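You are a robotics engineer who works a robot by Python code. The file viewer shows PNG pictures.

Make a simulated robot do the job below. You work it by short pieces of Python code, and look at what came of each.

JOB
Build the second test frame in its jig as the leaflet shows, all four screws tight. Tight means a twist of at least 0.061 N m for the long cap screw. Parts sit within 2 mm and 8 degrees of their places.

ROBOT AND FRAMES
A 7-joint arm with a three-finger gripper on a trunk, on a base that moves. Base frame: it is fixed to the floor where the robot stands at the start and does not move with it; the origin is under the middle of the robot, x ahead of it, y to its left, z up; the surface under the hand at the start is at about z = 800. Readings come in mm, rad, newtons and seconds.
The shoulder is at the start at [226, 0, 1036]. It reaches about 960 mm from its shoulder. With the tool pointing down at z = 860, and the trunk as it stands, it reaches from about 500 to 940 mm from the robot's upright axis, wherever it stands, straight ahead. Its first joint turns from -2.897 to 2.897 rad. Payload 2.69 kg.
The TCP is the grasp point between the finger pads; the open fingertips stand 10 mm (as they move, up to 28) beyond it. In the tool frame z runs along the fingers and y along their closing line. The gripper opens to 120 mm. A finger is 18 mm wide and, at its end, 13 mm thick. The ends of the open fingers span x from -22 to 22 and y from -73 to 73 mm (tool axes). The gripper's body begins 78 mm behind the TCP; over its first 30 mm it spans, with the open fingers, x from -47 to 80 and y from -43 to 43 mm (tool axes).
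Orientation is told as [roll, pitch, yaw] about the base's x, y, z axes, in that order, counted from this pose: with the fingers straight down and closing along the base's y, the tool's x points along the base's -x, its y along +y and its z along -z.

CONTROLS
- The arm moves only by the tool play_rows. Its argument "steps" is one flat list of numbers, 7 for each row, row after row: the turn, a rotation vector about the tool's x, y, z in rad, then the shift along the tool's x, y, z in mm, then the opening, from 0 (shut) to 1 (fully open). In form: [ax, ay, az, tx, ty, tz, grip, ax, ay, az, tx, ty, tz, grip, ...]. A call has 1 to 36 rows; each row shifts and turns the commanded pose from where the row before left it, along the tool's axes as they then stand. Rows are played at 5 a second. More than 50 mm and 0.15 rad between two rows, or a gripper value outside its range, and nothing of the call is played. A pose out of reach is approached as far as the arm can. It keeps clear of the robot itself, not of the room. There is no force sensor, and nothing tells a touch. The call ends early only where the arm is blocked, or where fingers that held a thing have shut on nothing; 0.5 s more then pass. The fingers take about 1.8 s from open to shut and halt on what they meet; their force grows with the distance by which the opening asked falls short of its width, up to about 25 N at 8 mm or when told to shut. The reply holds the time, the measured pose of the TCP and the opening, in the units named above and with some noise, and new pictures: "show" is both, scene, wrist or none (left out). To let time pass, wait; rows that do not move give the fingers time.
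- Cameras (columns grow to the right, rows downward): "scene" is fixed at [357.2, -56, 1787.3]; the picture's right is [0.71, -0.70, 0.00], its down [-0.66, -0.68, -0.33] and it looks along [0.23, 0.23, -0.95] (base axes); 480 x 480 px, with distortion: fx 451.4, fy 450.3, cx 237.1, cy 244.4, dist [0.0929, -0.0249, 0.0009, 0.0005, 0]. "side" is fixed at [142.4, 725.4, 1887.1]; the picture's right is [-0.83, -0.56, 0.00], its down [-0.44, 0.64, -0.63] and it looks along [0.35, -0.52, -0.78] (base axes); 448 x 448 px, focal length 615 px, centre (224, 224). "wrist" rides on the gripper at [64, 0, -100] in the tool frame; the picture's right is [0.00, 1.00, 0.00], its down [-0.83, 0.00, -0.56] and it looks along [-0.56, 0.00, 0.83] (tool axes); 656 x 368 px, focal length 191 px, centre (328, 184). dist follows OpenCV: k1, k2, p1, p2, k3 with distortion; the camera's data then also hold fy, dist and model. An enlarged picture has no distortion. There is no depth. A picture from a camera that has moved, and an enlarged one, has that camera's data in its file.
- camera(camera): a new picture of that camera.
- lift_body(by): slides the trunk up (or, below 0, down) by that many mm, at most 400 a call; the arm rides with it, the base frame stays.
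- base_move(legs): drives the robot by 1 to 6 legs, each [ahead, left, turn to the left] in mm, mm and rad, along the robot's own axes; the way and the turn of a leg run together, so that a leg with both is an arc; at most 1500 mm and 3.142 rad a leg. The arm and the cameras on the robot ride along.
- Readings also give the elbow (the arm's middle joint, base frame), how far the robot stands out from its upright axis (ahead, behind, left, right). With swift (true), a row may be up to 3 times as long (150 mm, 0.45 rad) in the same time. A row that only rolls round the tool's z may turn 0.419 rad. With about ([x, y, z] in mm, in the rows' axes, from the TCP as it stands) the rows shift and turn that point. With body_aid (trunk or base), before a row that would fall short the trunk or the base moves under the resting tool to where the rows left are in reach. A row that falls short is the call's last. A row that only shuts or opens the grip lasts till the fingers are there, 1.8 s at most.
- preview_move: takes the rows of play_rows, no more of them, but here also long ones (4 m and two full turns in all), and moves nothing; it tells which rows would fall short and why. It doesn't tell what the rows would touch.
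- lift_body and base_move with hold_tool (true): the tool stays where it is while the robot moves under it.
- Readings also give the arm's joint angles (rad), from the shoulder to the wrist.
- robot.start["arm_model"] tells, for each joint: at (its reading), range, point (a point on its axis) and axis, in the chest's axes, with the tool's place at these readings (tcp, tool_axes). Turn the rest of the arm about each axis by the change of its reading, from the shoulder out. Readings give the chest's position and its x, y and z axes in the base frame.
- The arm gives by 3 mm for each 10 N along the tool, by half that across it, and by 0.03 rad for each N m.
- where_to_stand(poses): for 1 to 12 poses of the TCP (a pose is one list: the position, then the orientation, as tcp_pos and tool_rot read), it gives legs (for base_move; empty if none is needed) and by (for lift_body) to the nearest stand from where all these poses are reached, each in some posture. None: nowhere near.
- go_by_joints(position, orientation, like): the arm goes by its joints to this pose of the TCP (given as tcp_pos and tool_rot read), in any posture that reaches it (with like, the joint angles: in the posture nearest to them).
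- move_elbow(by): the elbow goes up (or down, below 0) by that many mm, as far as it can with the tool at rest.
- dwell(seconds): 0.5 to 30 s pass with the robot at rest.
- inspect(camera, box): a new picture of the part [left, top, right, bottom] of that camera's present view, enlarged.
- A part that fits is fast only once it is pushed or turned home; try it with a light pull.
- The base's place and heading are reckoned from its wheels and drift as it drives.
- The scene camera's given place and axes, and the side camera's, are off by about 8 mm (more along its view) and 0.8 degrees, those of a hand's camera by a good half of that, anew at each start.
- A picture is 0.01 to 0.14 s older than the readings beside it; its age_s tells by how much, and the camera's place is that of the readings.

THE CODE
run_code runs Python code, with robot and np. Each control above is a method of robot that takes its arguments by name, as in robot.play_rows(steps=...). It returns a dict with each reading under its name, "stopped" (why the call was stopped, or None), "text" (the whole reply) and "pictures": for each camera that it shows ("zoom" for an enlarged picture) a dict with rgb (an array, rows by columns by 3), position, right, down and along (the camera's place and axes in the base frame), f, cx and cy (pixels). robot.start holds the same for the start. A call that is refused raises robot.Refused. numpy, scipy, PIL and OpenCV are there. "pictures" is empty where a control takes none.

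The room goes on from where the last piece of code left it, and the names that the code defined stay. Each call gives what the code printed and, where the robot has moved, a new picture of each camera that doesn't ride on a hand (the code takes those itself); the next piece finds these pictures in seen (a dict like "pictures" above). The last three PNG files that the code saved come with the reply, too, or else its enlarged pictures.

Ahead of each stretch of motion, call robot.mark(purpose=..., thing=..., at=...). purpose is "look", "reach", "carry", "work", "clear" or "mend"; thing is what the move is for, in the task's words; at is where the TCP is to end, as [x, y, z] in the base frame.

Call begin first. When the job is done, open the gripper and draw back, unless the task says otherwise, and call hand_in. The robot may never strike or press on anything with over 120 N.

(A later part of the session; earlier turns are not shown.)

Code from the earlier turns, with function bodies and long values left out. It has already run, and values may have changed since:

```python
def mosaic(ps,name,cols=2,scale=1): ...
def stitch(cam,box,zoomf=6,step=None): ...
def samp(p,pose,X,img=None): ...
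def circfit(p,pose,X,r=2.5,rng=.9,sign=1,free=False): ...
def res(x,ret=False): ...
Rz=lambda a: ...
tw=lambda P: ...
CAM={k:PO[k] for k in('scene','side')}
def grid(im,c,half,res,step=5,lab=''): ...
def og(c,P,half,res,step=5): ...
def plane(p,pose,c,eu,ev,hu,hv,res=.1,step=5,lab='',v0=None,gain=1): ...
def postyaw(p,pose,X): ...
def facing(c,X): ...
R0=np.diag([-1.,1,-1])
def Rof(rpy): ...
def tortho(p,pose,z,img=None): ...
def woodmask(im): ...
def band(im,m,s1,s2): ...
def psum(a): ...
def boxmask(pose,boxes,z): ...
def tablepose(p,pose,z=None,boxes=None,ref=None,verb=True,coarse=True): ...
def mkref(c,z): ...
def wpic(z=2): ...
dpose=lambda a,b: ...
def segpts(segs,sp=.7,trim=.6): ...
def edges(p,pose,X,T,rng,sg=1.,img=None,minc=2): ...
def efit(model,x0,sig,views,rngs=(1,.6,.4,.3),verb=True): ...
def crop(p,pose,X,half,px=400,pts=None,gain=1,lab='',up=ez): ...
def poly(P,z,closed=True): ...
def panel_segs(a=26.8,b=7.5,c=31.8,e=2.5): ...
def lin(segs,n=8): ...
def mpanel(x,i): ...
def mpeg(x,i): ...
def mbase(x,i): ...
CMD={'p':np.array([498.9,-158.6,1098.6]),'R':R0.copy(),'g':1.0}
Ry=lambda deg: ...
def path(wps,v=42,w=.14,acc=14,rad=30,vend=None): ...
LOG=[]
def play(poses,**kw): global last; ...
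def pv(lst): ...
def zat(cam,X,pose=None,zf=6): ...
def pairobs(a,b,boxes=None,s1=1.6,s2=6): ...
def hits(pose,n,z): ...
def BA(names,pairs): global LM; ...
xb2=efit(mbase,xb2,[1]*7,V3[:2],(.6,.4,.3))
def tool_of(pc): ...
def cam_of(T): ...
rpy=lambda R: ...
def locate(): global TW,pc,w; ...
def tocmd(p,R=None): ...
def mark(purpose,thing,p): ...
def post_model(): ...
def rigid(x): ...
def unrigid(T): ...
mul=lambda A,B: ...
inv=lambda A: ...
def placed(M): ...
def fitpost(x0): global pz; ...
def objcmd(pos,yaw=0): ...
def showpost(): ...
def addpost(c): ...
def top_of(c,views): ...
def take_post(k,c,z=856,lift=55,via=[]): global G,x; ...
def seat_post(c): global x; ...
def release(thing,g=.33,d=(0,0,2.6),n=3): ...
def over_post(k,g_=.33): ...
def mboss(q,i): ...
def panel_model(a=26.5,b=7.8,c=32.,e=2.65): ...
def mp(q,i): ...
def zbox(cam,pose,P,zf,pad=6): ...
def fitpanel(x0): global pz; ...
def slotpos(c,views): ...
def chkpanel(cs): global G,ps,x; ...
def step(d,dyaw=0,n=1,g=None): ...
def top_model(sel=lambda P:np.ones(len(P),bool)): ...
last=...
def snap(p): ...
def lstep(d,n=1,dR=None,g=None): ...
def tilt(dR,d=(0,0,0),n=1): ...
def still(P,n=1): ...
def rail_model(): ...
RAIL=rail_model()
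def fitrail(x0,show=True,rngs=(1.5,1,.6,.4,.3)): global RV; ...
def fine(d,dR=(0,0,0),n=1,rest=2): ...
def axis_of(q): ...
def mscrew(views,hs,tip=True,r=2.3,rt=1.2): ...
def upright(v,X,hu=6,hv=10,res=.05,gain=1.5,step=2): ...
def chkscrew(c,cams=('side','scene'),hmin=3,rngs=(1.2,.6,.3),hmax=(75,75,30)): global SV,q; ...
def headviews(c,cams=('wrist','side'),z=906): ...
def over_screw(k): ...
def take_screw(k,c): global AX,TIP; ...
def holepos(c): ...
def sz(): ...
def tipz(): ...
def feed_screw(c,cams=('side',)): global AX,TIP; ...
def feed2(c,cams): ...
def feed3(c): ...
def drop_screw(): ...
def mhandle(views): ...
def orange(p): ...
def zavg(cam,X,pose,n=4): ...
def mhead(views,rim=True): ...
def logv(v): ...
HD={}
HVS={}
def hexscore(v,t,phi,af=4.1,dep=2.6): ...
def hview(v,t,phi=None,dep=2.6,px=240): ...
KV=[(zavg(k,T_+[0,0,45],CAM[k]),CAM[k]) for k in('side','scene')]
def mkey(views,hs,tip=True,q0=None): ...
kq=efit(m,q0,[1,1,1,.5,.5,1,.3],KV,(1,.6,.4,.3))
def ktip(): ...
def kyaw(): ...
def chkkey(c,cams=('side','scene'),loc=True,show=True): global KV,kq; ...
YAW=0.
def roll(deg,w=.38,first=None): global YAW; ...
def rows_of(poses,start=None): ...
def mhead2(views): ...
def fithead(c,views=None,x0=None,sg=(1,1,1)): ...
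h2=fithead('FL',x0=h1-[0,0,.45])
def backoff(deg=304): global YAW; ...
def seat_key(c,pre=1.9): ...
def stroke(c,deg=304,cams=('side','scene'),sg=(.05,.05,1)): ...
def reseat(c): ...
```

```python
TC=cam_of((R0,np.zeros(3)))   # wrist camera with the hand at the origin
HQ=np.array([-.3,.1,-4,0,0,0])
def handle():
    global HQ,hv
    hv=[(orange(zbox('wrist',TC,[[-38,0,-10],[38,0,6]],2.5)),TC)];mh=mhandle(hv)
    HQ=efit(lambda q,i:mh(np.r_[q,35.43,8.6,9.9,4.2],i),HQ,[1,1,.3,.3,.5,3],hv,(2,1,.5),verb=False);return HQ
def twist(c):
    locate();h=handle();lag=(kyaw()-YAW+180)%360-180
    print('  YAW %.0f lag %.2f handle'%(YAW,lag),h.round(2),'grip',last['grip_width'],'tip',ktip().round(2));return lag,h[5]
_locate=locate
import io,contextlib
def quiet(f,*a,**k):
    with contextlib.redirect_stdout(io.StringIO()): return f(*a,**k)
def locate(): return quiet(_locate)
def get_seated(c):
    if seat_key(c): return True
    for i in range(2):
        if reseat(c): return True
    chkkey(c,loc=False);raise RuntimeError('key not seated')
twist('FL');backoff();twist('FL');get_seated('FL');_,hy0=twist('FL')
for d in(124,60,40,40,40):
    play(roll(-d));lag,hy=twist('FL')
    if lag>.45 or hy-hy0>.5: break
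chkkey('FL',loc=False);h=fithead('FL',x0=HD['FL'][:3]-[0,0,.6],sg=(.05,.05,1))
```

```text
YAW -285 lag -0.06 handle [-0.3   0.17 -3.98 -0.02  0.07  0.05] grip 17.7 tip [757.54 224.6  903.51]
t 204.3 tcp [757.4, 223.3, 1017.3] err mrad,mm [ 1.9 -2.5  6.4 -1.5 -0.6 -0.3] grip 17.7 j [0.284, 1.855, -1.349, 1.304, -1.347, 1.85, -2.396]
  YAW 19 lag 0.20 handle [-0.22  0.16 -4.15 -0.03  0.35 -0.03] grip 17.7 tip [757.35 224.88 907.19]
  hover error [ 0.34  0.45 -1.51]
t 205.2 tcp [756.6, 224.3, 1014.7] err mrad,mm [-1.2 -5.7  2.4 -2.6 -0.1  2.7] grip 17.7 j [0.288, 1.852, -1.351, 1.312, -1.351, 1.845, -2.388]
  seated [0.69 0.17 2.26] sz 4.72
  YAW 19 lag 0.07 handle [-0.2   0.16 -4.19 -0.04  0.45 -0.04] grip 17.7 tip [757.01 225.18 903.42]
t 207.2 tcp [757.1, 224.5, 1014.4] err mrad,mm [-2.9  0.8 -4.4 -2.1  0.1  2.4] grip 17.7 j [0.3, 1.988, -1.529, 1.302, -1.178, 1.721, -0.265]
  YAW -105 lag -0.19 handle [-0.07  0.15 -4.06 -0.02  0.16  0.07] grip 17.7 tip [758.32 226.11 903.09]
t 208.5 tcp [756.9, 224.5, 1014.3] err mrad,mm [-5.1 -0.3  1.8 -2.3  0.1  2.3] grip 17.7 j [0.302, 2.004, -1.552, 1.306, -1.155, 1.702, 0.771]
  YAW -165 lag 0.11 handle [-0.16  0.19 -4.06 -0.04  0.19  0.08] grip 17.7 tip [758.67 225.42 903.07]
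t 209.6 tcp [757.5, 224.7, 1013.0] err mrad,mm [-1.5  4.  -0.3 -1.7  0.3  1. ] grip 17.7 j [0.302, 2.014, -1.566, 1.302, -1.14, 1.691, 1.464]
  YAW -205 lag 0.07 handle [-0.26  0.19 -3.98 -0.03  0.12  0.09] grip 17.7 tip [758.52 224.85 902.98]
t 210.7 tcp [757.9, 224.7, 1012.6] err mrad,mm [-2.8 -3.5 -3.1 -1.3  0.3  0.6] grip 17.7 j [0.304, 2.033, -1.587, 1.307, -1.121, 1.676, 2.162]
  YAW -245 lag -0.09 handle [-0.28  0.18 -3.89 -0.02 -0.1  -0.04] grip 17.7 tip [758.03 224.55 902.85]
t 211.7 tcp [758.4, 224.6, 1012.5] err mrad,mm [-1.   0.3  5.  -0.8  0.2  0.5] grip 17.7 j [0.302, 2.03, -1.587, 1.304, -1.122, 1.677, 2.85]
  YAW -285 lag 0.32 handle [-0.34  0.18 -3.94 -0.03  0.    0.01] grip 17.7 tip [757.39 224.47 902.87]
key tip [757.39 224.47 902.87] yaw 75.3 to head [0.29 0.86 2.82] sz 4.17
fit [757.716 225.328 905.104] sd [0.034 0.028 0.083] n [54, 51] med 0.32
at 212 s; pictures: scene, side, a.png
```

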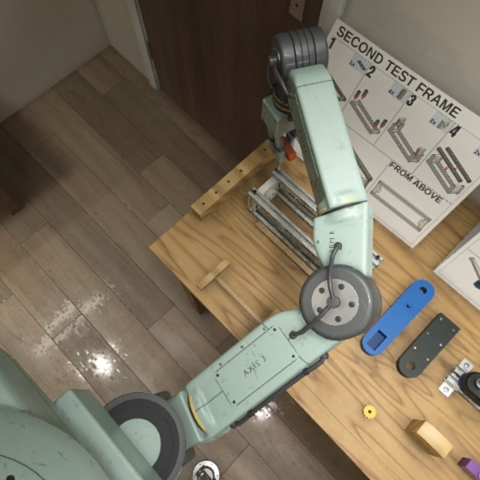

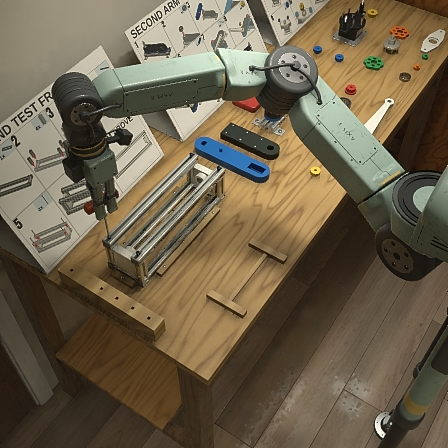

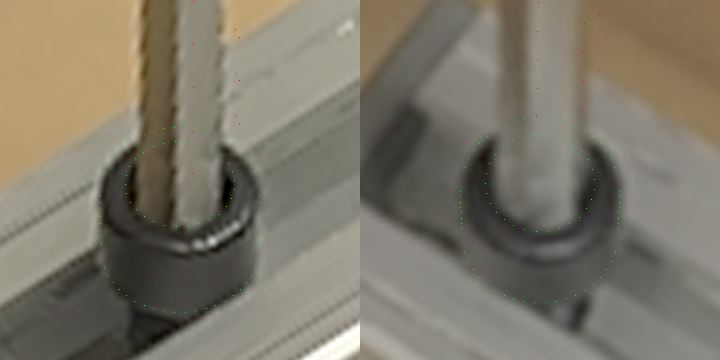

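```python
HD['FL'][2]=905.07
backoff();get_seated('FL');_,hy0=twist('FL')
for d in(24,30,30,30,30,30,30):
    quiet(play,roll(-d));lag,hy=twist('FL')
    if lag>.45 or hy-hy0>.4: break
chkkey('FL',loc=False);h=fithead('FL',x0=HD['FL'][:3]-[0,0,.2],sg=(.05,.05,1))
```

```text
t 215.7 tcp [757.8, 225.1, 1017.2] err mrad,mm [-1.6  1.6  5.4 -1.4  0.7  0.3] grip 17.7 j [0.283, 1.868, -1.367, 1.295, -1.33, 1.841, -2.402]
  hover error [ 0.85 -0.45 -1.38]
t 216.7 tcp [759.1, 225.0, 1012.9] err mrad,mm [-0.7  5.1  2.4 -0.9  1.1  1.5] grip 17.7 j [0.283, 1.862, -1.368, 1.295, -1.33, 1.84, -2.402]
  seated [0.65 0.15 2.28] sz 4.6
  YAW 19 lag 0.19 handle [-0.27  0.15 -4.12 -0.04  0.33 -0.07] grip 17.7 tip [757.03 225.17 902.76]
  YAW -5 lag 0.13 handle [-0.26  0.12 -4.1  -0.06  0.38 -0.12] grip 17.7 tip [757.18 225.67 902.76]
  YAW -35 lag 0.21 handle [-0.15  0.12 -4.   -0.05  0.26 -0.09] grip 17.7 tip [757.4  226.04 902.74]
  YAW -65 lag 0.02 handle [-0.15  0.14 -4.1  -0.07  0.28 -0.05] grip 17.7 tip [757.98 226.19 902.6 ]
  YAW -95 lag 0.36 handle [-0.13  0.16 -4.06 -0.08  0.25  0.03] grip 17.7 tip [758.43 226.08 902.45]
  YAW -125 lag 0.07 handle [-0.16  0.21 -4.03 -0.03  0.07  0.02] grip 17.7 tip [758.7  225.71 902.44]
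  YAW -155 lag 0.17 handle [-0.16  0.19 -4.05 -0.07  0.07  0.09] grip 17.7 tip [759.03 225.27 902.5 ]
  YAW -185 lag 0.16 handle [-0.23  0.21 -4.02 -0.09  0.19  0.05] grip 17.7 tip [759.15 224.92 902.41]
key tip [759.15 224.92 902.41] yaw 175.2 to head [-1.46  0.41  2.66] sz 4.22
fit [757.755 225.347 905.524] sd [0.046 0.044 0.128] n [53, 51] med 0.75
at 223 s; pictures: scene, side, a.png
```

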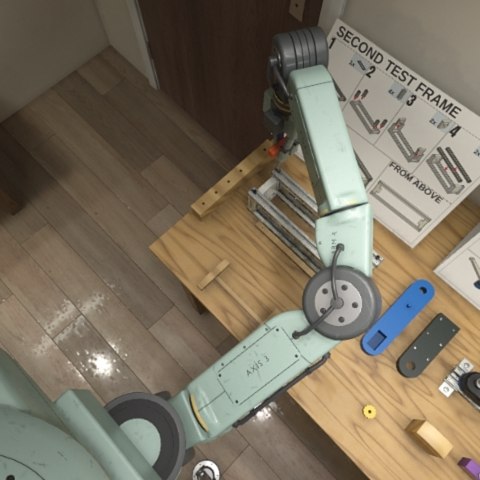

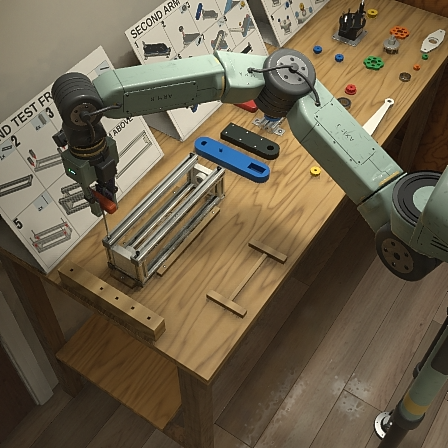

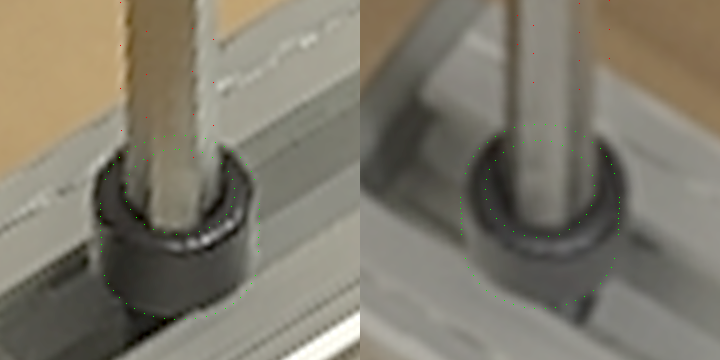

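```python
h=fithead('FL',x0=[758.3,225.3,904.6]);HD['FL'][:3]=h
for d in(20,20,20,20,20):
    quiet(play,roll(-d));lag,hy=twist('FL')
    if lag>.5 or hy-hy0>.4: break
chkkey('FL',loc=False);h=fithead('FL')
```

```text
fit [758.314 225.274 904.623] sd [0.047 0.034 0.089] n [55, 49] med 0.29
  YAW -205 lag -0.14 handle [-0.29  0.22 -3.92 -0.08  0.17  0.05] grip 17.7 tip [759.05 224.67 902.3 ]
  YAW -225 lag 0.11 handle [-0.34  0.21 -3.93 -0.07  0.26  0.02] grip 17.7 tip [758.89 224.45 902.11]
  YAW -245 lag 0.23 handle [-0.32  0.21 -3.84 -0.06  0.04 -0.04] grip 17.7 tip [758.55 224.41 902.14]
  YAW -265 lag -0.00 handle [-0.34  0.19 -3.93 -0.07  0.07 -0.1 ] grip 17.7 tip [758.12 224.39 902.28]
  YAW -285 lag 0.07 handle [-0.35  0.19 -3.92 -0.1   0.08  0.  ] grip 17.7 tip [757.96 224.45 902.17]
key tip [757.96 224.45 902.17] yaw 75.1 to head [0.35 0.82 2.46] sz 3.97
fit [758.356 225.288 904.401] sd [0.046 0.033 0.089] n [54, 51] med 0.29
at 228 s; pictures: scene, side, a.png
```

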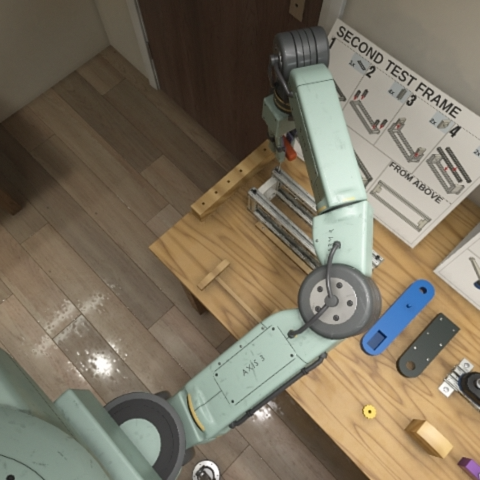

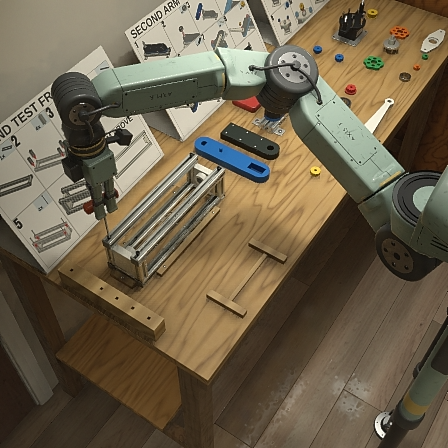

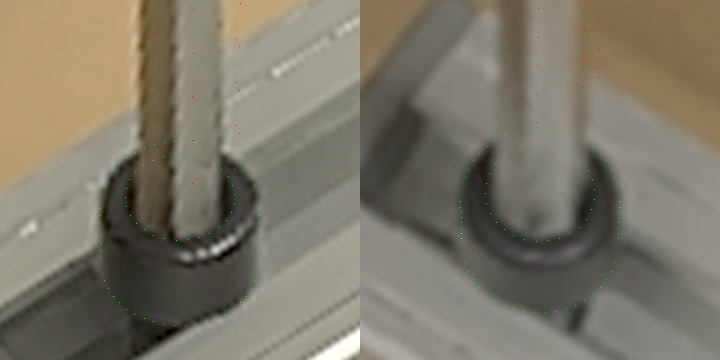

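```python
HD['FL'][:3]=h;KT=np.array([-.73,-.03,113.25])
def fitkey(cams=('side','scene'),upd=True):
    global KT,KV,kq
    t=ktip();KV=[(zavg(k,t+[0,0,40],CAM[k],2),CAM[k]) for k in cams];q0=unrigid((TW[0]@R0,t));a=TW[0]@(np.array([.25,.16,4])-KT);a/=np.linalg.norm(a);q0[3:5]=-np.degrees(a[1]),np.degrees(a[0])
    m=mkey(KV,[(6,70),(12,80)],tip=False,q0=q0);kq=efit(m,q0,[.5,.5,.001,.15,.15,.01],KV,(.7,.5,.3),verb=False);k=TW[0].T@(kq[:3]-TW[1]);print('  KT',k.round(2))
    if upd and np.linalg.norm(k-KT)<.7: KT=k
    mosaic([crop(*v,kq[:3]+[0,0,6],10,300,m(kq,i)[0],1.2) for i,v in enumerate(KV)],'b.png',2)
backoff();fitkey();get_seated('FL');_,hy0=twist('FL')
for d in(24,20,20,20,20,20,20):
    quiet(play,roll(-d));lag,hy=twist('FL')
    if lag>.5 or hy-hy0>.4: break
chkkey('FL',loc=False);h=fithead('FL')
```

```text
t 231.9 tcp [759.3, 224.6, 1016.4] err mrad,mm [-2.3  3.4  6.4 -0.7  0.7  0.2] grip 17.7 j [0.284, 1.873, -1.377, 1.293, -1.323, 1.834, -2.407]
  KT [ -0.81   0.32 113.25]
  hover error [-0.45 -0.18 -1.35]
t 233.0 tcp [758.1, 224.2, 1013.3] err mrad,mm [-0.9 -0.3  1.4 -1.5  0.5  2.5] grip 17.7 j [0.29, 1.868, -1.379, 1.306, -1.326, 1.827, -2.398]
  seated [ 0.17 -0.05  2.31] sz 4.58
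  YAW 19 lag 0.12 handle [-0.26  0.14 -4.1  -0.12  0.37 -0.07] grip 17.7 tip [758.14 225.31 902.09]
  YAW -5 lag 0.32 handle [-0.26  0.1  -4.06 -0.13  0.43 -0.12] grip 17.7 tip [758.23 225.44 902.07]
  YAW -25 lag 0.59 handle [-0.21  0.12 -3.94 -0.11  0.2  -0.06] grip 17.7 tip [758.31 225.54 902.17]
key tip [758.31 225.54 902.17] yaw -24.4 to head [ 0.05 -0.25  2.23] sz 4.65
fit [758.31  225.3   904.416] sd [0.049 0.036 0.097] n [54, 53] med 0.32
at 235 s; pictures: scene, side, b.png, a.png
```

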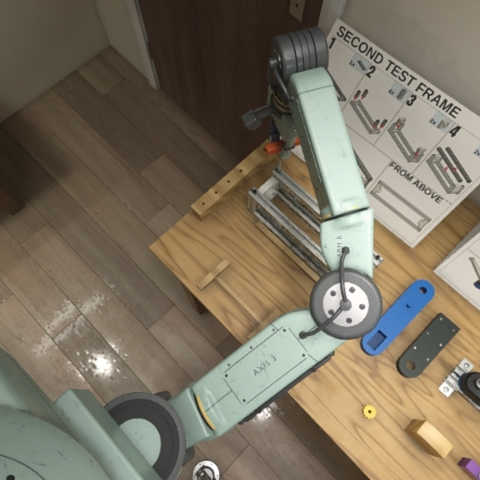

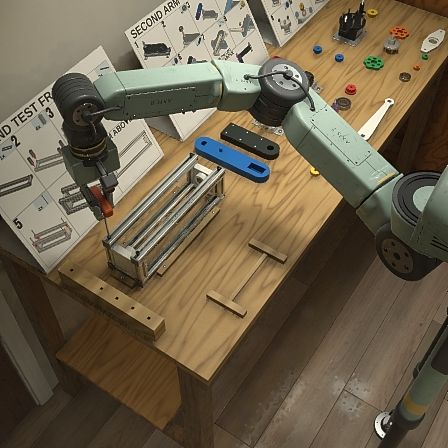

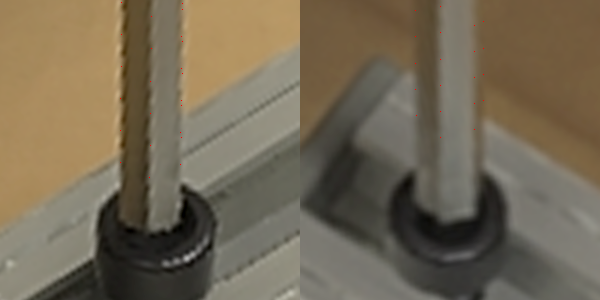

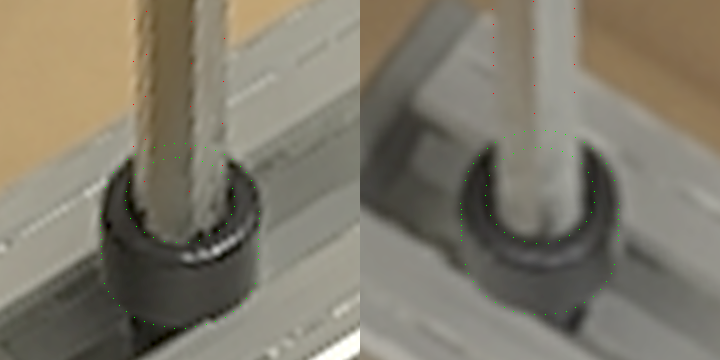

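```python
play(still(roll(-6),1));twist('FL');chkkey('FL',loc=False);h=fithead('FL')
```

```text
t 235.5 tcp [758.0, 224.0, 1013.2] err mrad,mm [ 2.6 -1.5  6.1 -1.6  0.3  2.4] grip 17.7 j [0.298, 1.913, -1.435, 1.309, -1.269, 1.78, -1.543]
  YAW -31 lag 0.45 handle [-0.22  0.13 -3.89 -0.11  0.11 -0.04] grip 17.7 tip [758.34 225.51 902.14]
key tip [758.34 225.51 902.14] yaw -30.5 to head [ 0.01 -0.22  2.26] sz 4.63
fit [758.332 225.316 904.371] sd [0.049 0.036 0.094] n [55, 52] med 0.33
at 236 s; pictures: scene, side, a.png
```

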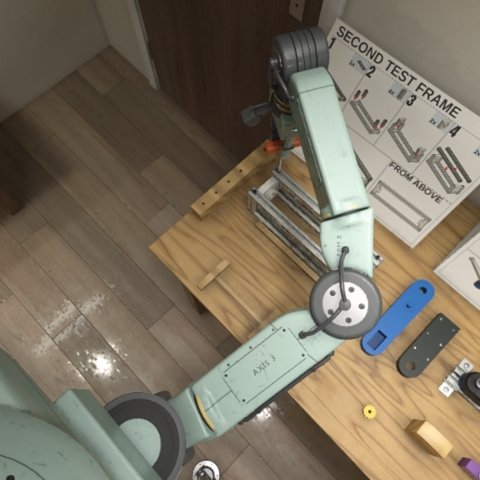

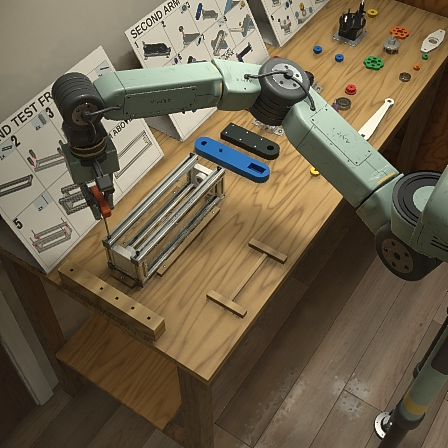

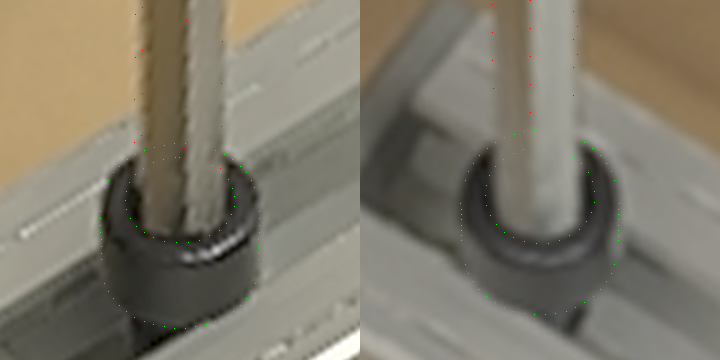

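```python
for d in(20,20,20):
    quiet(play,roll(-d));lag,hy=twist('FL');chkkey('FL',loc=False);h=fithead('FL')
    if lag>.8 or hy-hy0>.4: break
```

```text
YAW -51 lag 0.66 handle [-0.23  0.12 -4.03 -0.1   0.28  0.07] grip 17.7 tip [758.52 225.44 902.04]
key tip [758.52 225.44 902.04] yaw -50.3 to head [-0.17 -0.15  2.36] sz 4.53
fit [758.317 225.3   904.394] sd [0.048 0.035 0.094] n [55, 53] med 0.35
  YAW -71 lag 0.88 handle [-0.1   0.14 -4.09 -0.1   0.22  0.26] grip 17.7 tip [758.64 225.52 902.04]
key tip [758.64 225.52 902.04] yaw -70.1 to head [-0.28 -0.24  2.36] sz 4.53
fit [758.326 225.282 904.372] sd [0.049 0.037 0.103] n [54, 51] med 0.35
at 237 s; pictures: scene, side, a.png
```

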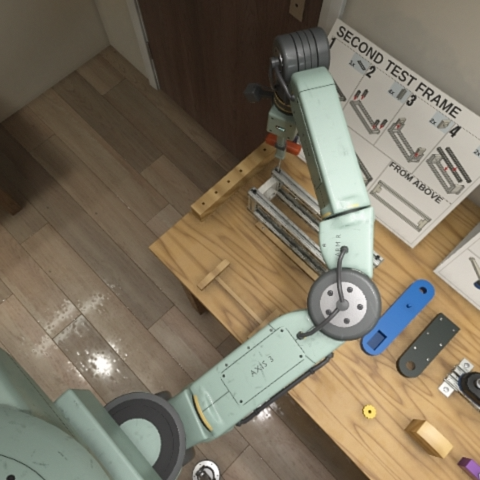

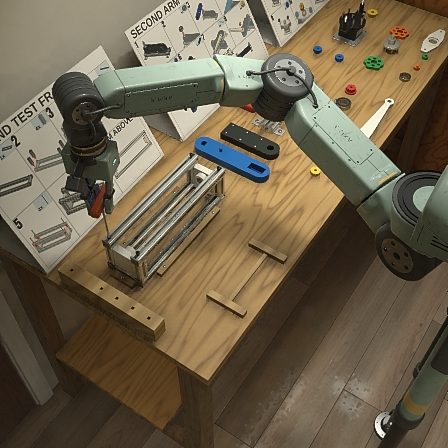

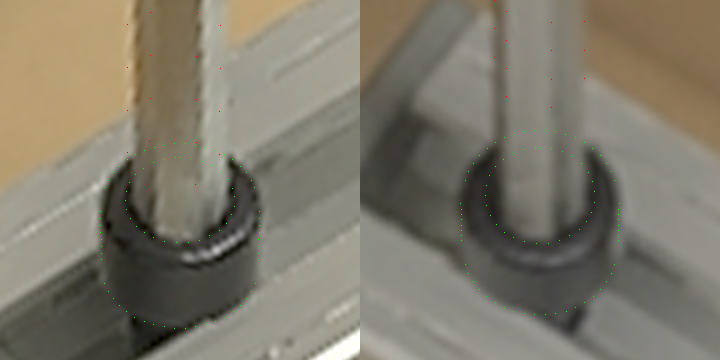

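```python
def to_screw(c,yaw):
    global YAW
    p0=CMD['p'].copy();mark('clear','hex key',p0+[0,0,8]);st=TW[1]-CMD['p'];st[2]=3.6
    play([(p0+[0,0,1],Ry(YAW+3),0),(p0+[0,0,4],Ry(YAW+4),0),(p0+[0,0,9],Ry(YAW+4),0)]);YAW+=4
    R=Ry(yaw);p=HD[c][:3]+[0,0,5]-R@KT-np.array([-1.7,1.0,3.6]);mark('carry','hex key',p-[0,0,8])
    a=CMD['p']+[0,0,18];b=p+[0,0,14];n=int(abs(yaw-YAW)//100)+1
    play(still(path([(a,None,0)]+[(a+(b-a)*(i+1)/n,Ry(YAW+(yaw-YAW)*(i+1)/n),0) for i in range(n)]+[(p,R,0)],vend=6,rad=12,v=38,acc=10),1));YAW=yaw;locate()
def look_head(c,cams=('side','scene')):
    fitkey(cams);X=HD[c][:3];HV=[(zavg(k,X,CAM[k]),CAM[k]) for k in cams];HD[c][:3]=fithead(c,HV,sg=(1,1,.1));print('to head',(HD[c][:3]-ktip()).round(2))
    for v in HV: print(np.round(max((hexscore(v,HD[c][:3],ph,af,dep),ph,af,dep) for ph in range(-30,30,3) for af in(4,4.2,4.4) for dep in(2,2.5,3)),2))
    mosaic([crop(*v,HD[c][:3],9,300,mhead2(HV)(HD[c],i)[0],1.5) for i,v in enumerate(HV)],'a.png',2)
to_screw('FR',16);look_head('FR')
```

```text
t 238.4 tcp [758.2, 222.7, 1020.4] err mrad,mm [ 5.3 -2.1  5.4 -1.4 -1.   0.6] grip 17.7 j [0.302, 1.958, -1.475, 1.295, -1.216, 1.756, -0.93]
t 241.9 tcp [756.9, -55.8, 1023.1] err mrad,mm [ 1.9  0.6  3.7 -1.3  0.4  0.3] grip 17.7 j [0.885, 1.855, -1.293, 1.48, -1.299, 1.861, -2.749]
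  KT [ -0.99   0.06 113.25]
fit [757.19  -54.711 908.264] sd [0.046 0.034 0.068] n [53, 56] med 0.3
to head [-0.95  0.09 -4.39]
[ 0.3 21.   4.2  3. ]
[  0.22 -27.     4.4    3.  ]
at 242 s; pictures: scene, side, b.png, a.png
```

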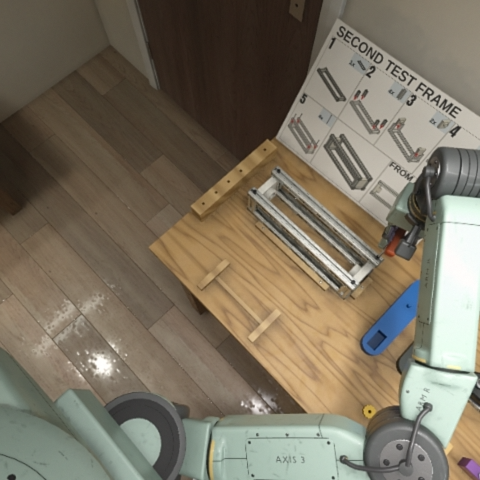

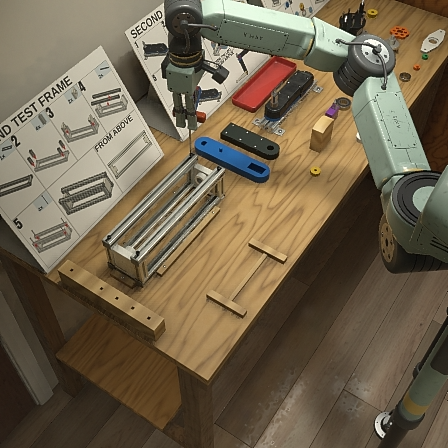

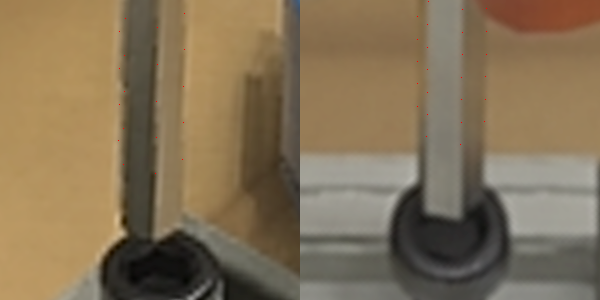

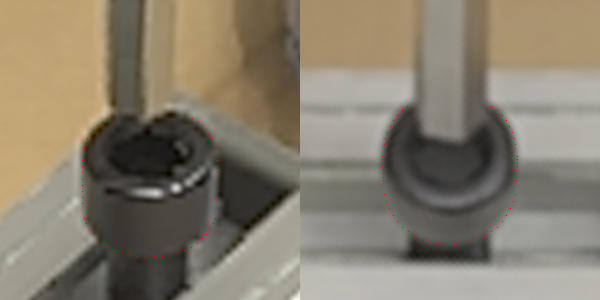

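```python
AB=np.array([KT[0]*.9,KT[1],0])
def play(poses,about=None):
    global last
    for i in range(0,len(poses),36):
        ch=poses[i:i+36]
        if about is None: last=r=robot.play_rows(steps=rows_of(ch))
        else: last=r=robot.play_rows(steps=rows_of([(p+R@about,R,g) for p,R,g in ch],(CMD['p']+CMD['R']@about,CMD['R'])),about=[float(v) for v in about])
        CMD.update(p=np.array(ch[-1][0],float),R=ch[-1][1],g=ch[-1][2]);LOG.append((dict(CMD),r))
        if VERB: print('t',r['t'],'tcp',r['tcp_pos'],'grip',r['grip_width'],'j7',r['joint angles'][6])
        if r['stopped']: print('STOPPED',r['text']);raise RuntimeError('stopped: '+str(r['stopped']))
    return r
VERB=False
_roll=roll
def roll(deg,w=.38):
    c=CMD['p']+Ry(YAW)@AB;return [(c-R@AB,R,g) for p,R,g in _roll(deg,w)]
def backoff(deg=304):
    global YAW
    p0=CMD['p'].copy();y0=YAW;up=max(0,sz()-3.6)+2.2+2.4;c=p0+Ry(y0)@AB
    P=[(c+[0,0,up*u]-Ry(y0+a)@AB,Ry(y0+a),0) for u,a in((.55,2),(1,4))]
    CMD['p']=P[-1][0];YAW=y0+4;P+=roll(deg-4,w=.41);CMD['p']=p0
    play(P,AB);locate()
def stroke(c,deg=304,cams=('side','scene'),sg=(.5,.5,1)):
    play(roll(-deg),AB);quiet(chkkey,c,cams,show=False);h=quiet(fithead,c,x0=HD[c][:3]-[0,0,deg/360*.8],sg=sg)
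    print(c,'t',last['t'],'j7',last['joint angles'][6],'sank',round(HD[c][2]-h[2],2),'head',h.round(2),'key',(h-ktip()).round(2),'lag',round((kyaw()-YAW+180)%360-180,2));HD[c][:3]=h
    mosaic([crop(*v,np.r_[HD[c][:2],904],9,300,mhead2(KV)(HD[c],i)[0],1.5) for i,v in enumerate(KV)],'a.png',2)
mark('work','long cap screw',CMD['p']-[0,0,8])
get_seated('FR')
y_=YAW
try: stroke('FR',319)
except robot.Refused as ex: YAW=y_;print('refused',ex)
```

```text
hover error [-0.95  0.09 -4.39]
  seated [-0.07 -0.06  2.19] sz 4.99
FR t 246.7 j7 2.772 sank 0.57 head [757.25 -54.68 907.69] key [-0.19  0.66  2.46] lag 0.07
at 247 s; pictures: scene, side, a.png
```

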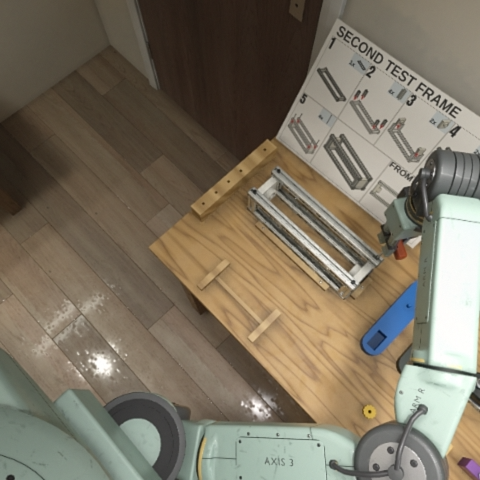

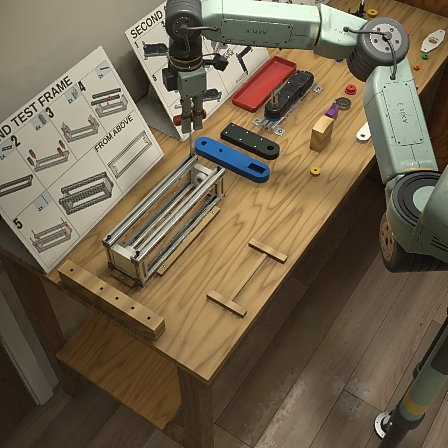

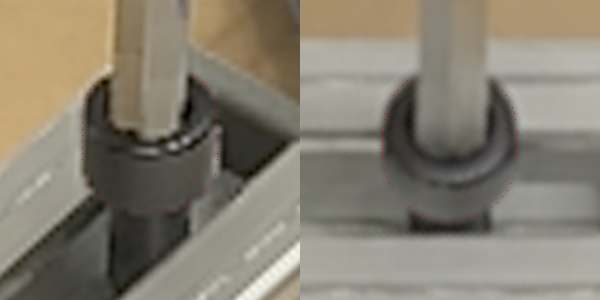

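```python
def rundown(c,n,cams=('side','scene')):
    for i in range(n):
        z0=HD[c][2];backoff();fitkey(cams);get_seated(c);stroke(c,cams=cams)
        if z0-HD[c][2]<.4: print('sank too little');return False
    return True
rundown('FR',5);twist('FR')
```

```text
KT [ -1.44   0.3  113.25]
  hover error [-0.08 -0.12 -0.95]
  seated [-0.03  0.01  2.2 ] sz 4.32
FR t 254.7 j7 2.744 sank 0.79 head [757.37 -54.68 906.9 ] key [-0.08  0.2   2.28] lag 0.26
  KT [ -1.83   0.21 113.25]
  hover error [-1.   -0.07 -1.72]
  seated [-0.19 -0.01  2.14] sz 4.8
FR t 263.2 j7 2.77 sank 0.62 head [757.42 -54.7  906.28] key [-0.17 -0.2   2.35] lag 0.12
  KT [ -1.78   0.13 113.25]
  hover error [ 0.46 -0.13 -1.62]
  seated [-0.14 -0.06  2.13] sz 4.94
FR t 271.5 j7 2.756 sank 0.68 head [757.41 -54.69 905.6 ] key [-0.19 -0.09  2.35] lag -0.08
  KT [ -1.79   0.12 113.25]
  hover error [ 0.1  -0.29 -0.91]
  seated [-0.13 -0.09  2.12] sz 4.24
FR t 279.6 j7 2.765 sank 0.61 head [757.39 -54.68 904.99] key [-0.23  0.05  2.4 ] lag -0.02
  KT [ -1.93   0.14 113.25]
  hover error [ 0.71 -0.62 -1.41]
  seated [-0.19 -0.05  2.2 ] sz 4.46
FR t 287.9 j7 2.751 sank 0.51 head [757.36 -54.66 904.48] key [-0.23  0.01  2.53] lag 0.02
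  YAW -303 lag 0.02 handle [-0.25  0.19 -3.99 -0.13 -0.04  0.21] grip 17.7 tip [757.59 -54.67 901.96]
at 288 s; pictures: scene, side, b.png, a.png
```

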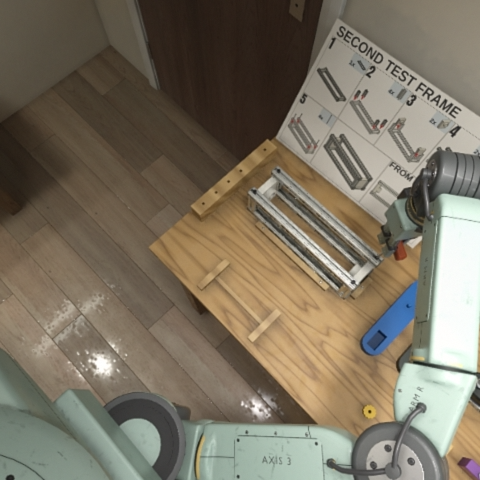

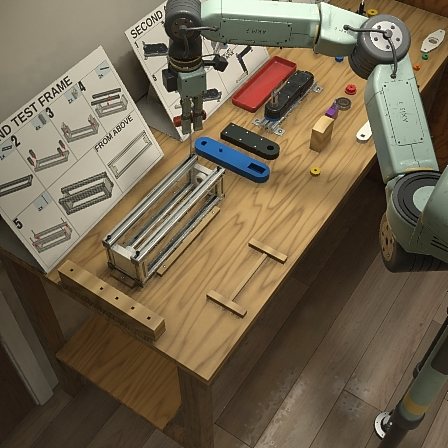

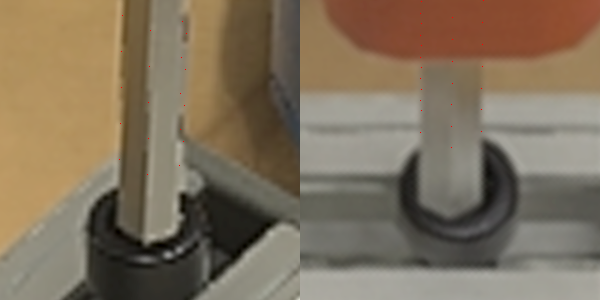

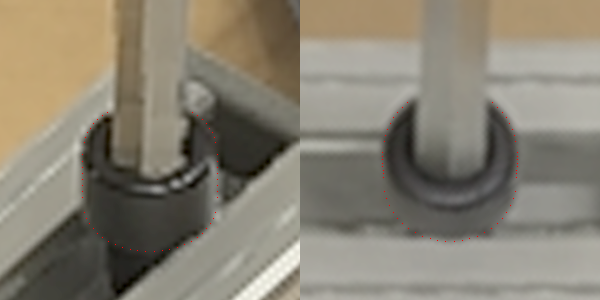

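```python
def backoff(deg=304):
    global YAW,AB
    AB=np.array([KT[0],KT[1],0])
    p0=CMD['p'].copy();y0=YAW;up=max(0,sz()-3.6)+2.2+3.1;c=p0+Ry(y0)@AB
    P=[(c+[0,0,up*u]-Ry(y0+a)@AB,Ry(y0+a),0) for u,a in((.55,2),(1,4))]
    CMD['p']=P[-1][0];YAW=y0+4;P+=roll(deg-4,w=.41);CMD['p']=p0
    play(P,AB);locate()
def tighten(c,steps,cams=('side','scene')):
    _,hy0=twist(c)
    for d in steps:
        play(roll(-d,w=.2),AB);lag,hy=twist(c)
        if lag>.65 or hy-hy0>.5: break
    chkkey(c,cams,loc=False);HD[c][:3]=fithead(c)
backoff(184);fitkey();get_seated('FR');tighten('FR',(44,20,20,20,20))
```

```text
KT [ -1.79   0.08 113.25]
  hover error [-1.97 -2.14 -1.61]
  seated [-0.37 -0.    2.54] sz 3.99
  YAW -119 lag -0.08 handle [-0.21  0.16 -3.93 -0.08 -0.27  0.04] grip 17.7 tip [757.74 -54.65 901.92]
  YAW -163 lag 0.88 handle [-0.26  0.2  -3.91 -0.08 -0.3   0.2 ] grip 17.7 tip [757.7  -54.71 902.07]
key tip [757.7  -54.71 902.07] yaw -162.1 to head [-0.34  0.05  2.41] sz 4.13
fit [757.585 -54.618 904.405] sd [0.063 0.036 0.12 ] n [53, 55] med 0.32
at 293 s; pictures: scene, side, b.png, a.png
```

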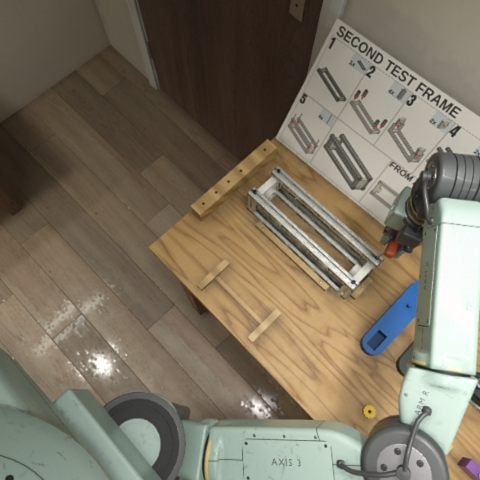

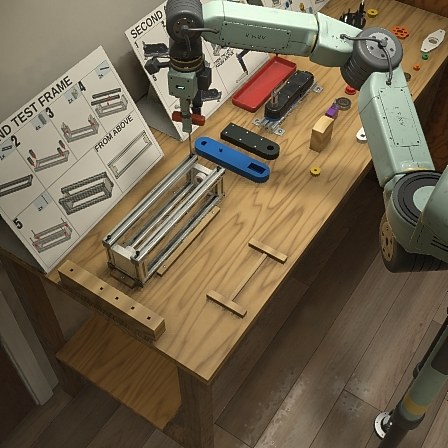

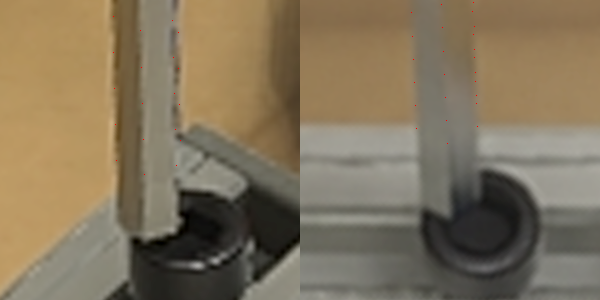

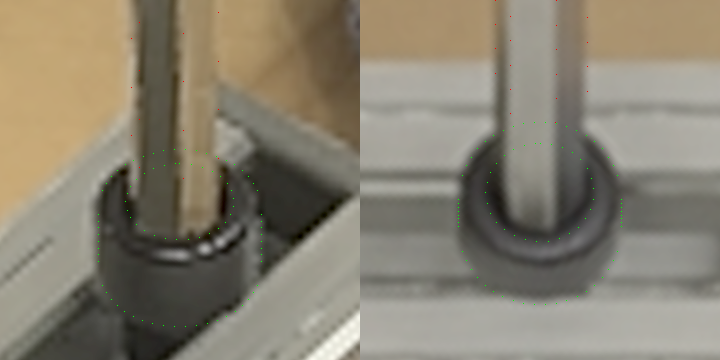

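```python
play(roll(-10,w=.2),AB);lag,_=twist('FR')
def to_screw(c,yaw):
    global YAW,AB
    p0=CMD['p'].copy();mark('clear','hex key',p0+[0,0,8]);st=ktip()-(CMD['p']+CMD['R']@KT);st[2]=3.6
    c0=p0+Ry(YAW)@AB;P=[(c0+[0,0,z]-Ry(YAW+a)@AB,Ry(YAW+a),0) for z,a in((1,3),(4,4),(9,4))];YAW+=4
    play(P);R=Ry(yaw);p=HD[c][:3]+[0,0,5]-R@KT-st;mark('carry','hex key',p-[0,0,8])
    a=CMD['p']+[0,0,12];b=p+[0,0,10];n=int(abs(yaw-YAW)//100)+1
    play(still(path([(a,None,0)]+[(a+(b-a)*(i+1)/n,Ry(YAW+(yaw-YAW)*(i+1)/n),0) for i in range(n)]+[(p,R,0)],vend=8,rad=12,v=38,acc=12,w=.148),1));YAW=yaw;locate()
if lag>.5:
    to_screw('NR',-24);print(last['joint angles']);look_head('NR')
```

```text
YAW -173 lag 0.92 handle [-0.27  0.22 -3.88 -0.06 -0.23  0.25] grip 17.7 tip [757.67 -54.74 902.02]
[1.086, 1.902, -1.251, 1.778, -1.169, 1.794, -1.934]
  KT [ -1.87  -0.28 113.25]
fit [683.626 -55.455 908.225] sd [0.05  0.041 0.073] n [50, 51] med 0.34
to head [ 2.14  1.02 -3.1 ]
[ 0.26 21.    4.4   2.  ]
[0.12 0.   4.4  2.5 ]
at 300 s; pictures: scene, side, b.png, a.png
```

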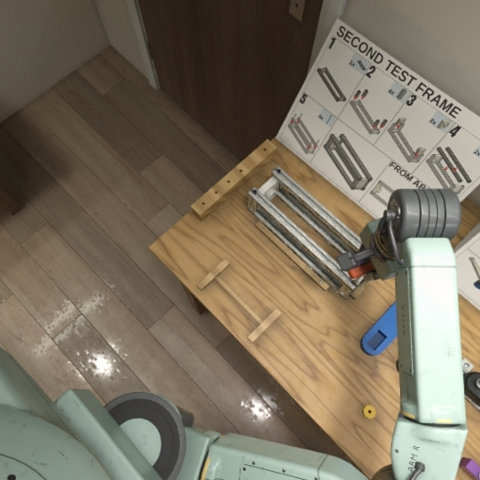

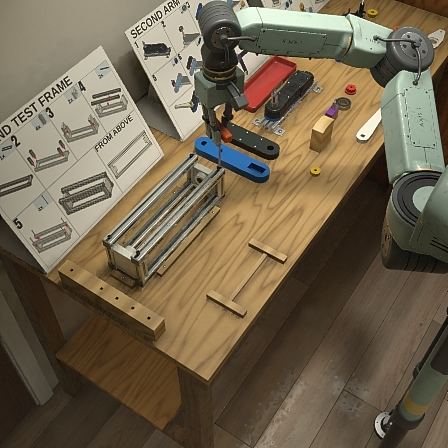

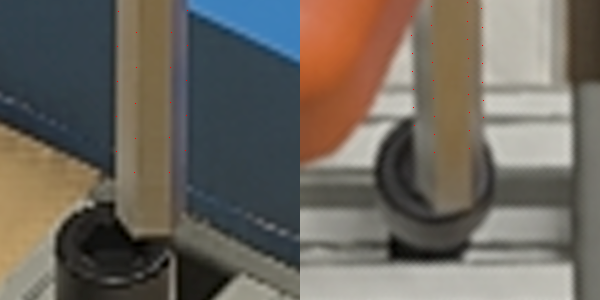

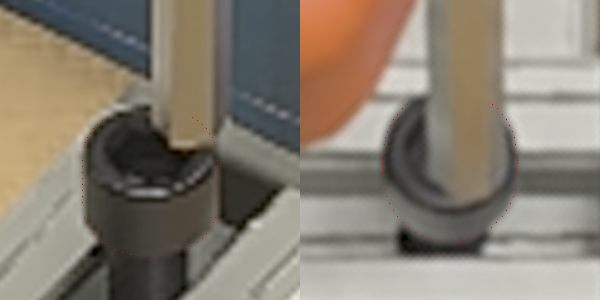

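```python
sd_=stitch('side',[95,145,240,295]);sc_=stitch('scene',[240,160,390,305]);V2=[(sc_,CAM['scene']),(sd_,CAM['side'])]
xN=efit(placed(RAIL),[683,85.3,879.45,0.04,0,0],[1,1,.05,.01,.2,1],V2,(1.5,1,.6,.4,.3))
xF=efit(placed(RAIL),[757.5,85.3,879.45,0.04,0,0],[1,1,.05,.01,.2,1],V2,(1.5,1,.6,.4,.3))
xb3=efit(mbase,xb2+[.5,0,0,0,0,0,0],[1,1,.001,1,.001,.001,.001],V2,(1.2,.8,.6,.4,.3))
hv_=(zavg('side',HD['NR'][:3],CAM['side'],6),CAM['side'])
HV=[(zavg(k,HD['NL'][:3],CAM[k]),CAM[k]) for k in('side','scene')];HD['NL'][:3]=fithead('NL',HV,HD['NL'][:3]+[.5,0,0])
for v in HV: print(np.round(max((hexscore(v,HD['NL'][:3],ph,af,dep),ph,af,dep) for ph in range(-30,30,3) for af in(4,4.2,4.4) for dep in(2,2.5,3)),2))
mosaic([hview(hv_,HD['NR'][:3]),hview(HVS['NR'][0],np.array([682.85,-54.54,908.2])),hview(HV[0],HD['NL'][:3]),hview(HV[1],HD['NL'][:3])],'a.png',4)
```

```text
fit [683.716  85.187 879.428   0.038  -0.181  -0.198] sd [0.062 0.025 0.038 0.009 0.171 0.011] n [228, 212] med 0.34
fit [757.782  84.463 879.381   0.039   0.081  -0.026] sd [0.065 0.034 0.039 0.009 0.173 0.013] n [170, 207] med 0.34
fit [721.114  85.01  822.201  -0.046  37.193 149.967   3.608] sd [0.019 0.049 0.001 0.016 0.001 0.001 0.001] n [159, 165] med 0.38
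fit [683.858 224.56  908.297] sd [0.039 0.031 0.09 ] n [54, 51] med 0.31
[  0.4 -24.    4.2   3. ]
[  0.22 -24.     4.     2.5 ]
at 300 s; pictures: a.png
```

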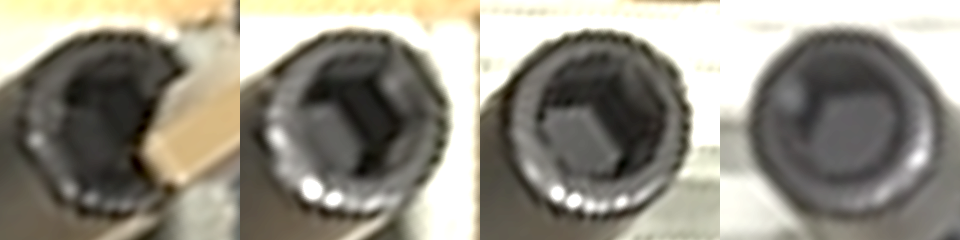

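```python
KT=np.array([-1.85,-.05,113.25]);AB=np.array([KT[0],KT[1],0])
mark('work','long cap screw',CMD['p']-[0,0,7])
get_seated('NR');stroke('NR',274)
if HD['NR'][2]<907.9: rundown('NR',2)
```

```text
hover error [ 2.07  0.8  -3.09]
  seated [-0.02 -0.3   2.19] sz 3.67
NR t 304.0 j7 2.798 sank 0.47 head [683.77 -55.48 907.75] key [0.05 0.15 2.27] lag 0.02
  KT [ -1.75   0.26 113.25]
  hover error [ 0.61 -0.33 -2.11]
  seated [ 0.16 -0.24  2.31] sz 3.98
NR t 312.6 j7 2.8 sank 0.61 head [683.79 -55.5  907.14] key [0.13 0.6  2.41] lag 0.0
  KT [ -2.14   0.45 113.25]
  hover error [ 0.23  0.75 -1.72]
  seated [ 0.09 -0.07  2.41] sz 3.79
NR t 320.9 j7 2.793 sank 0.54 head [683.75 -55.45 906.59] key [0.1  0.45 2.58] lag 0.04
at 321 s; pictures: scene, side, b.png, a.png
```

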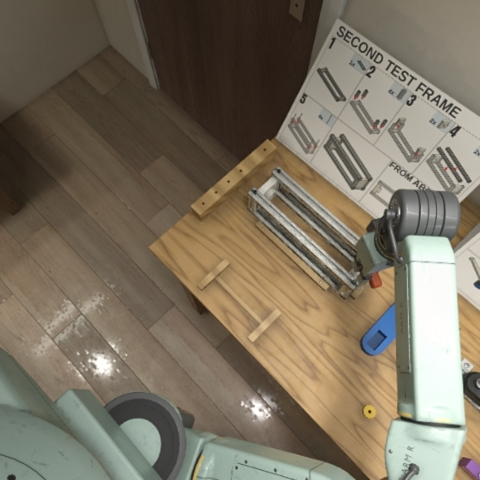

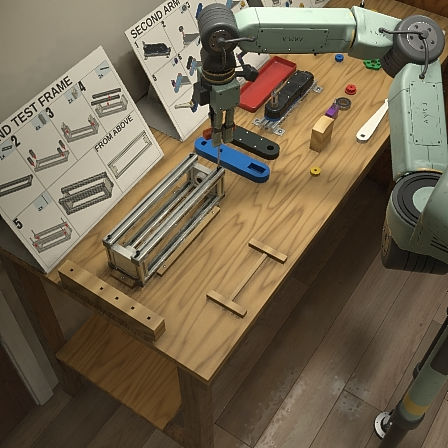

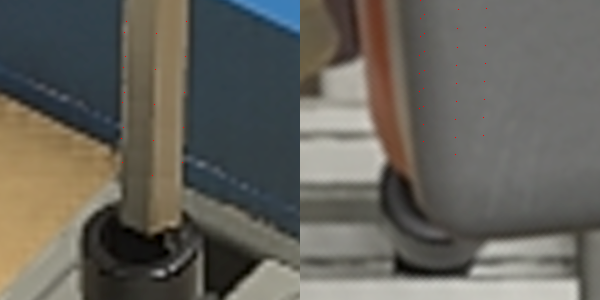

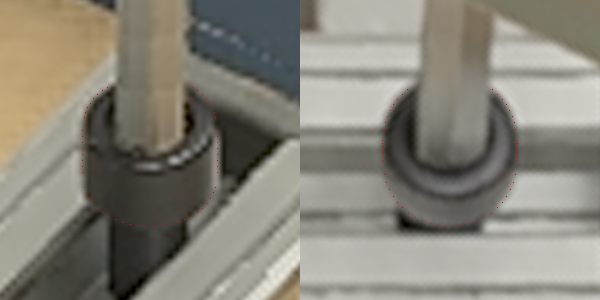

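```python
KT=np.array([-1.7,.08,113.25])
def rundown(c,n,cams=('side','scene'),fk=False):
    for i in range(n):
        z0=ktip()[2];backoff()
        if fk: fitkey(cams)
        get_seated(c);stroke(c,cams=cams);print('  tip z',ktip()[2].round(2))
        if z0-ktip()[2]<.35: print('sank too little');return False
    return True
if rundown('NR',3):
    twist('NR');backoff(184);get_seated('NR');tighten('NR',(64,20,15,15,15,15))
```

```text
hover error [ 0.38  1.15 -1.59]
  seated [-0.66 -0.19 -0.36] sz 6.4
  hover error [-0.13 -0.8  -0.4 ]
  seated [0.68 0.22 2.57] sz 4.17
NR t 331.4 j7 2.796 sank 0.86 head [683.82 -55.43 905.74] key [0.37 0.92 2.42] lag -0.09
  tip z 903.32
  hover error [ 0.76  0.18 -1.03]
  seated [0.76 0.16 2.41] sz 3.31
NR t 339.6 j7 2.784 sank 0.63 head [683.78 -55.47 905.11] key [-0.22  1.35  2.52] lag 0.1
  tip z 902.59
  hover error [-0.45  0.12 -1.73]
  seated [ 0.32 -0.45 -0.44] sz 6.04
  hover error [-0.07  0.57 -0.23]
  seated [0.68 0.49 2.5 ] sz 4.01
NR t 349.8 j7 2.777 sank 0.58 head [683.79 -55.43 904.52] key [0.16 1.11 2.68] lag 0.12
  tip z 901.84
  YAW -298 lag 0.12 handle [-0.3   0.18 -3.7  -0.04 -0.49  0.14] grip 17.7 tip [683.62 -56.53 901.84]
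  hover error [-0.88 -1.5  -1.79]
  seated [-0.43 -0.73  2.7 ] sz 3.82
  YAW -114 lag 0.13 handle [-0.26  0.12 -3.68 -0.04 -0.55  0.07] grip 17.7 tip [684.21 -54.7  901.81]
  YAW -178 lag 0.61 handle [-0.37  0.18 -3.51 -0.05 -0.76  0.06] grip 17.7 tip [684.79 -55.35 901.78]
  YAW -198 lag 0.67 handle [-0.41  0.19 -3.47 -0.05 -0.82  0.16] grip 17.7 tip [684.75 -55.83 901.77]
key tip [684.75 -55.83 901.77] yaw 162.7 to head [-0.96  0.4   2.75] sz 3.76
fit [683.76  -55.423 904.561] sd [0.055 0.038 0.116] n [53, 55] med 0.33
at 356 s; pictures: scene, side, a.png
```

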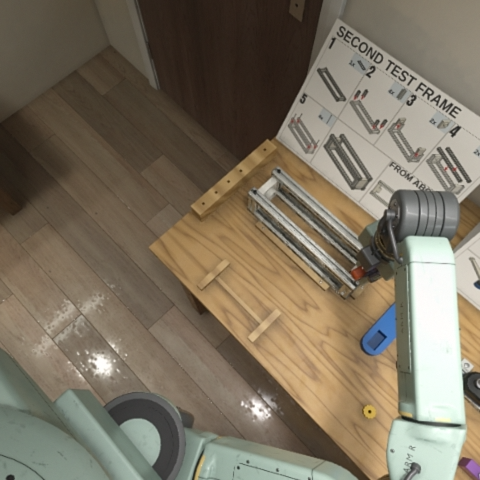

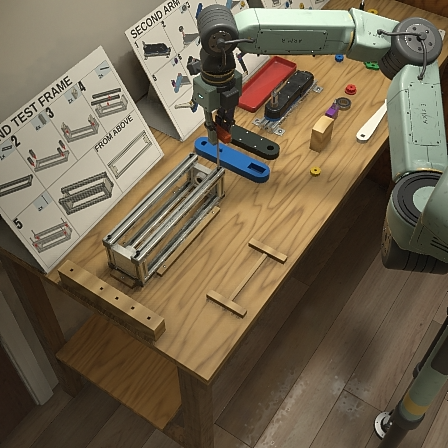

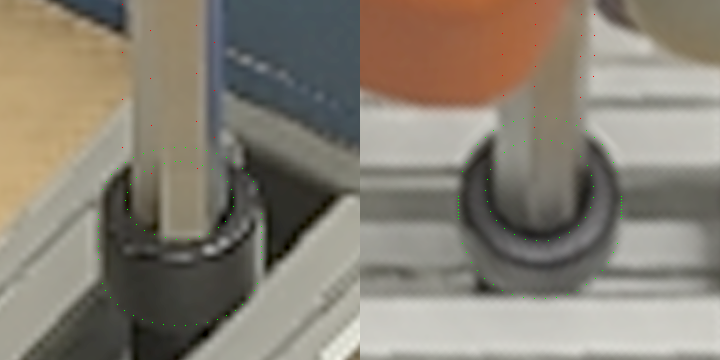

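```python
KT=TW[0].T@(HD['NR'][:3]-[0,0,2.25]-TW[1]);print(KT);AB=np.array([KT[0],KT[1],0])
play(roll(-15,w=.2),AB);lag,_=twist('NR')
if lag>.5:
    to_screw('NL',36);print(last['joint angles']);look_head('NL');print(sz())
```

```text
[ -2.765  -0.019 112.712]
  YAW -213 lag 1.07 handle [-0.44  0.19 -3.48 -0.05 -0.69  0.25] grip 17.7 tip [683.85 -55.44 902.3 ]
[0.398, 1.861, -1.274, 1.606, -1.258, 1.845, -2.473]
  KT [ -2.88  -0.16 112.71]
fit [683.754 224.147 908.333] sd [0.043 0.038 0.071] n [50, 51] med 0.34
to head [ 1.68  1.83 -2.52]
[  0.33 -30.     4.     2.5 ]
[  0.19 -24.     4.4    2.  ]
1.1638545989428621
at 365 s; pictures: scene, side, b.png, a.png
```

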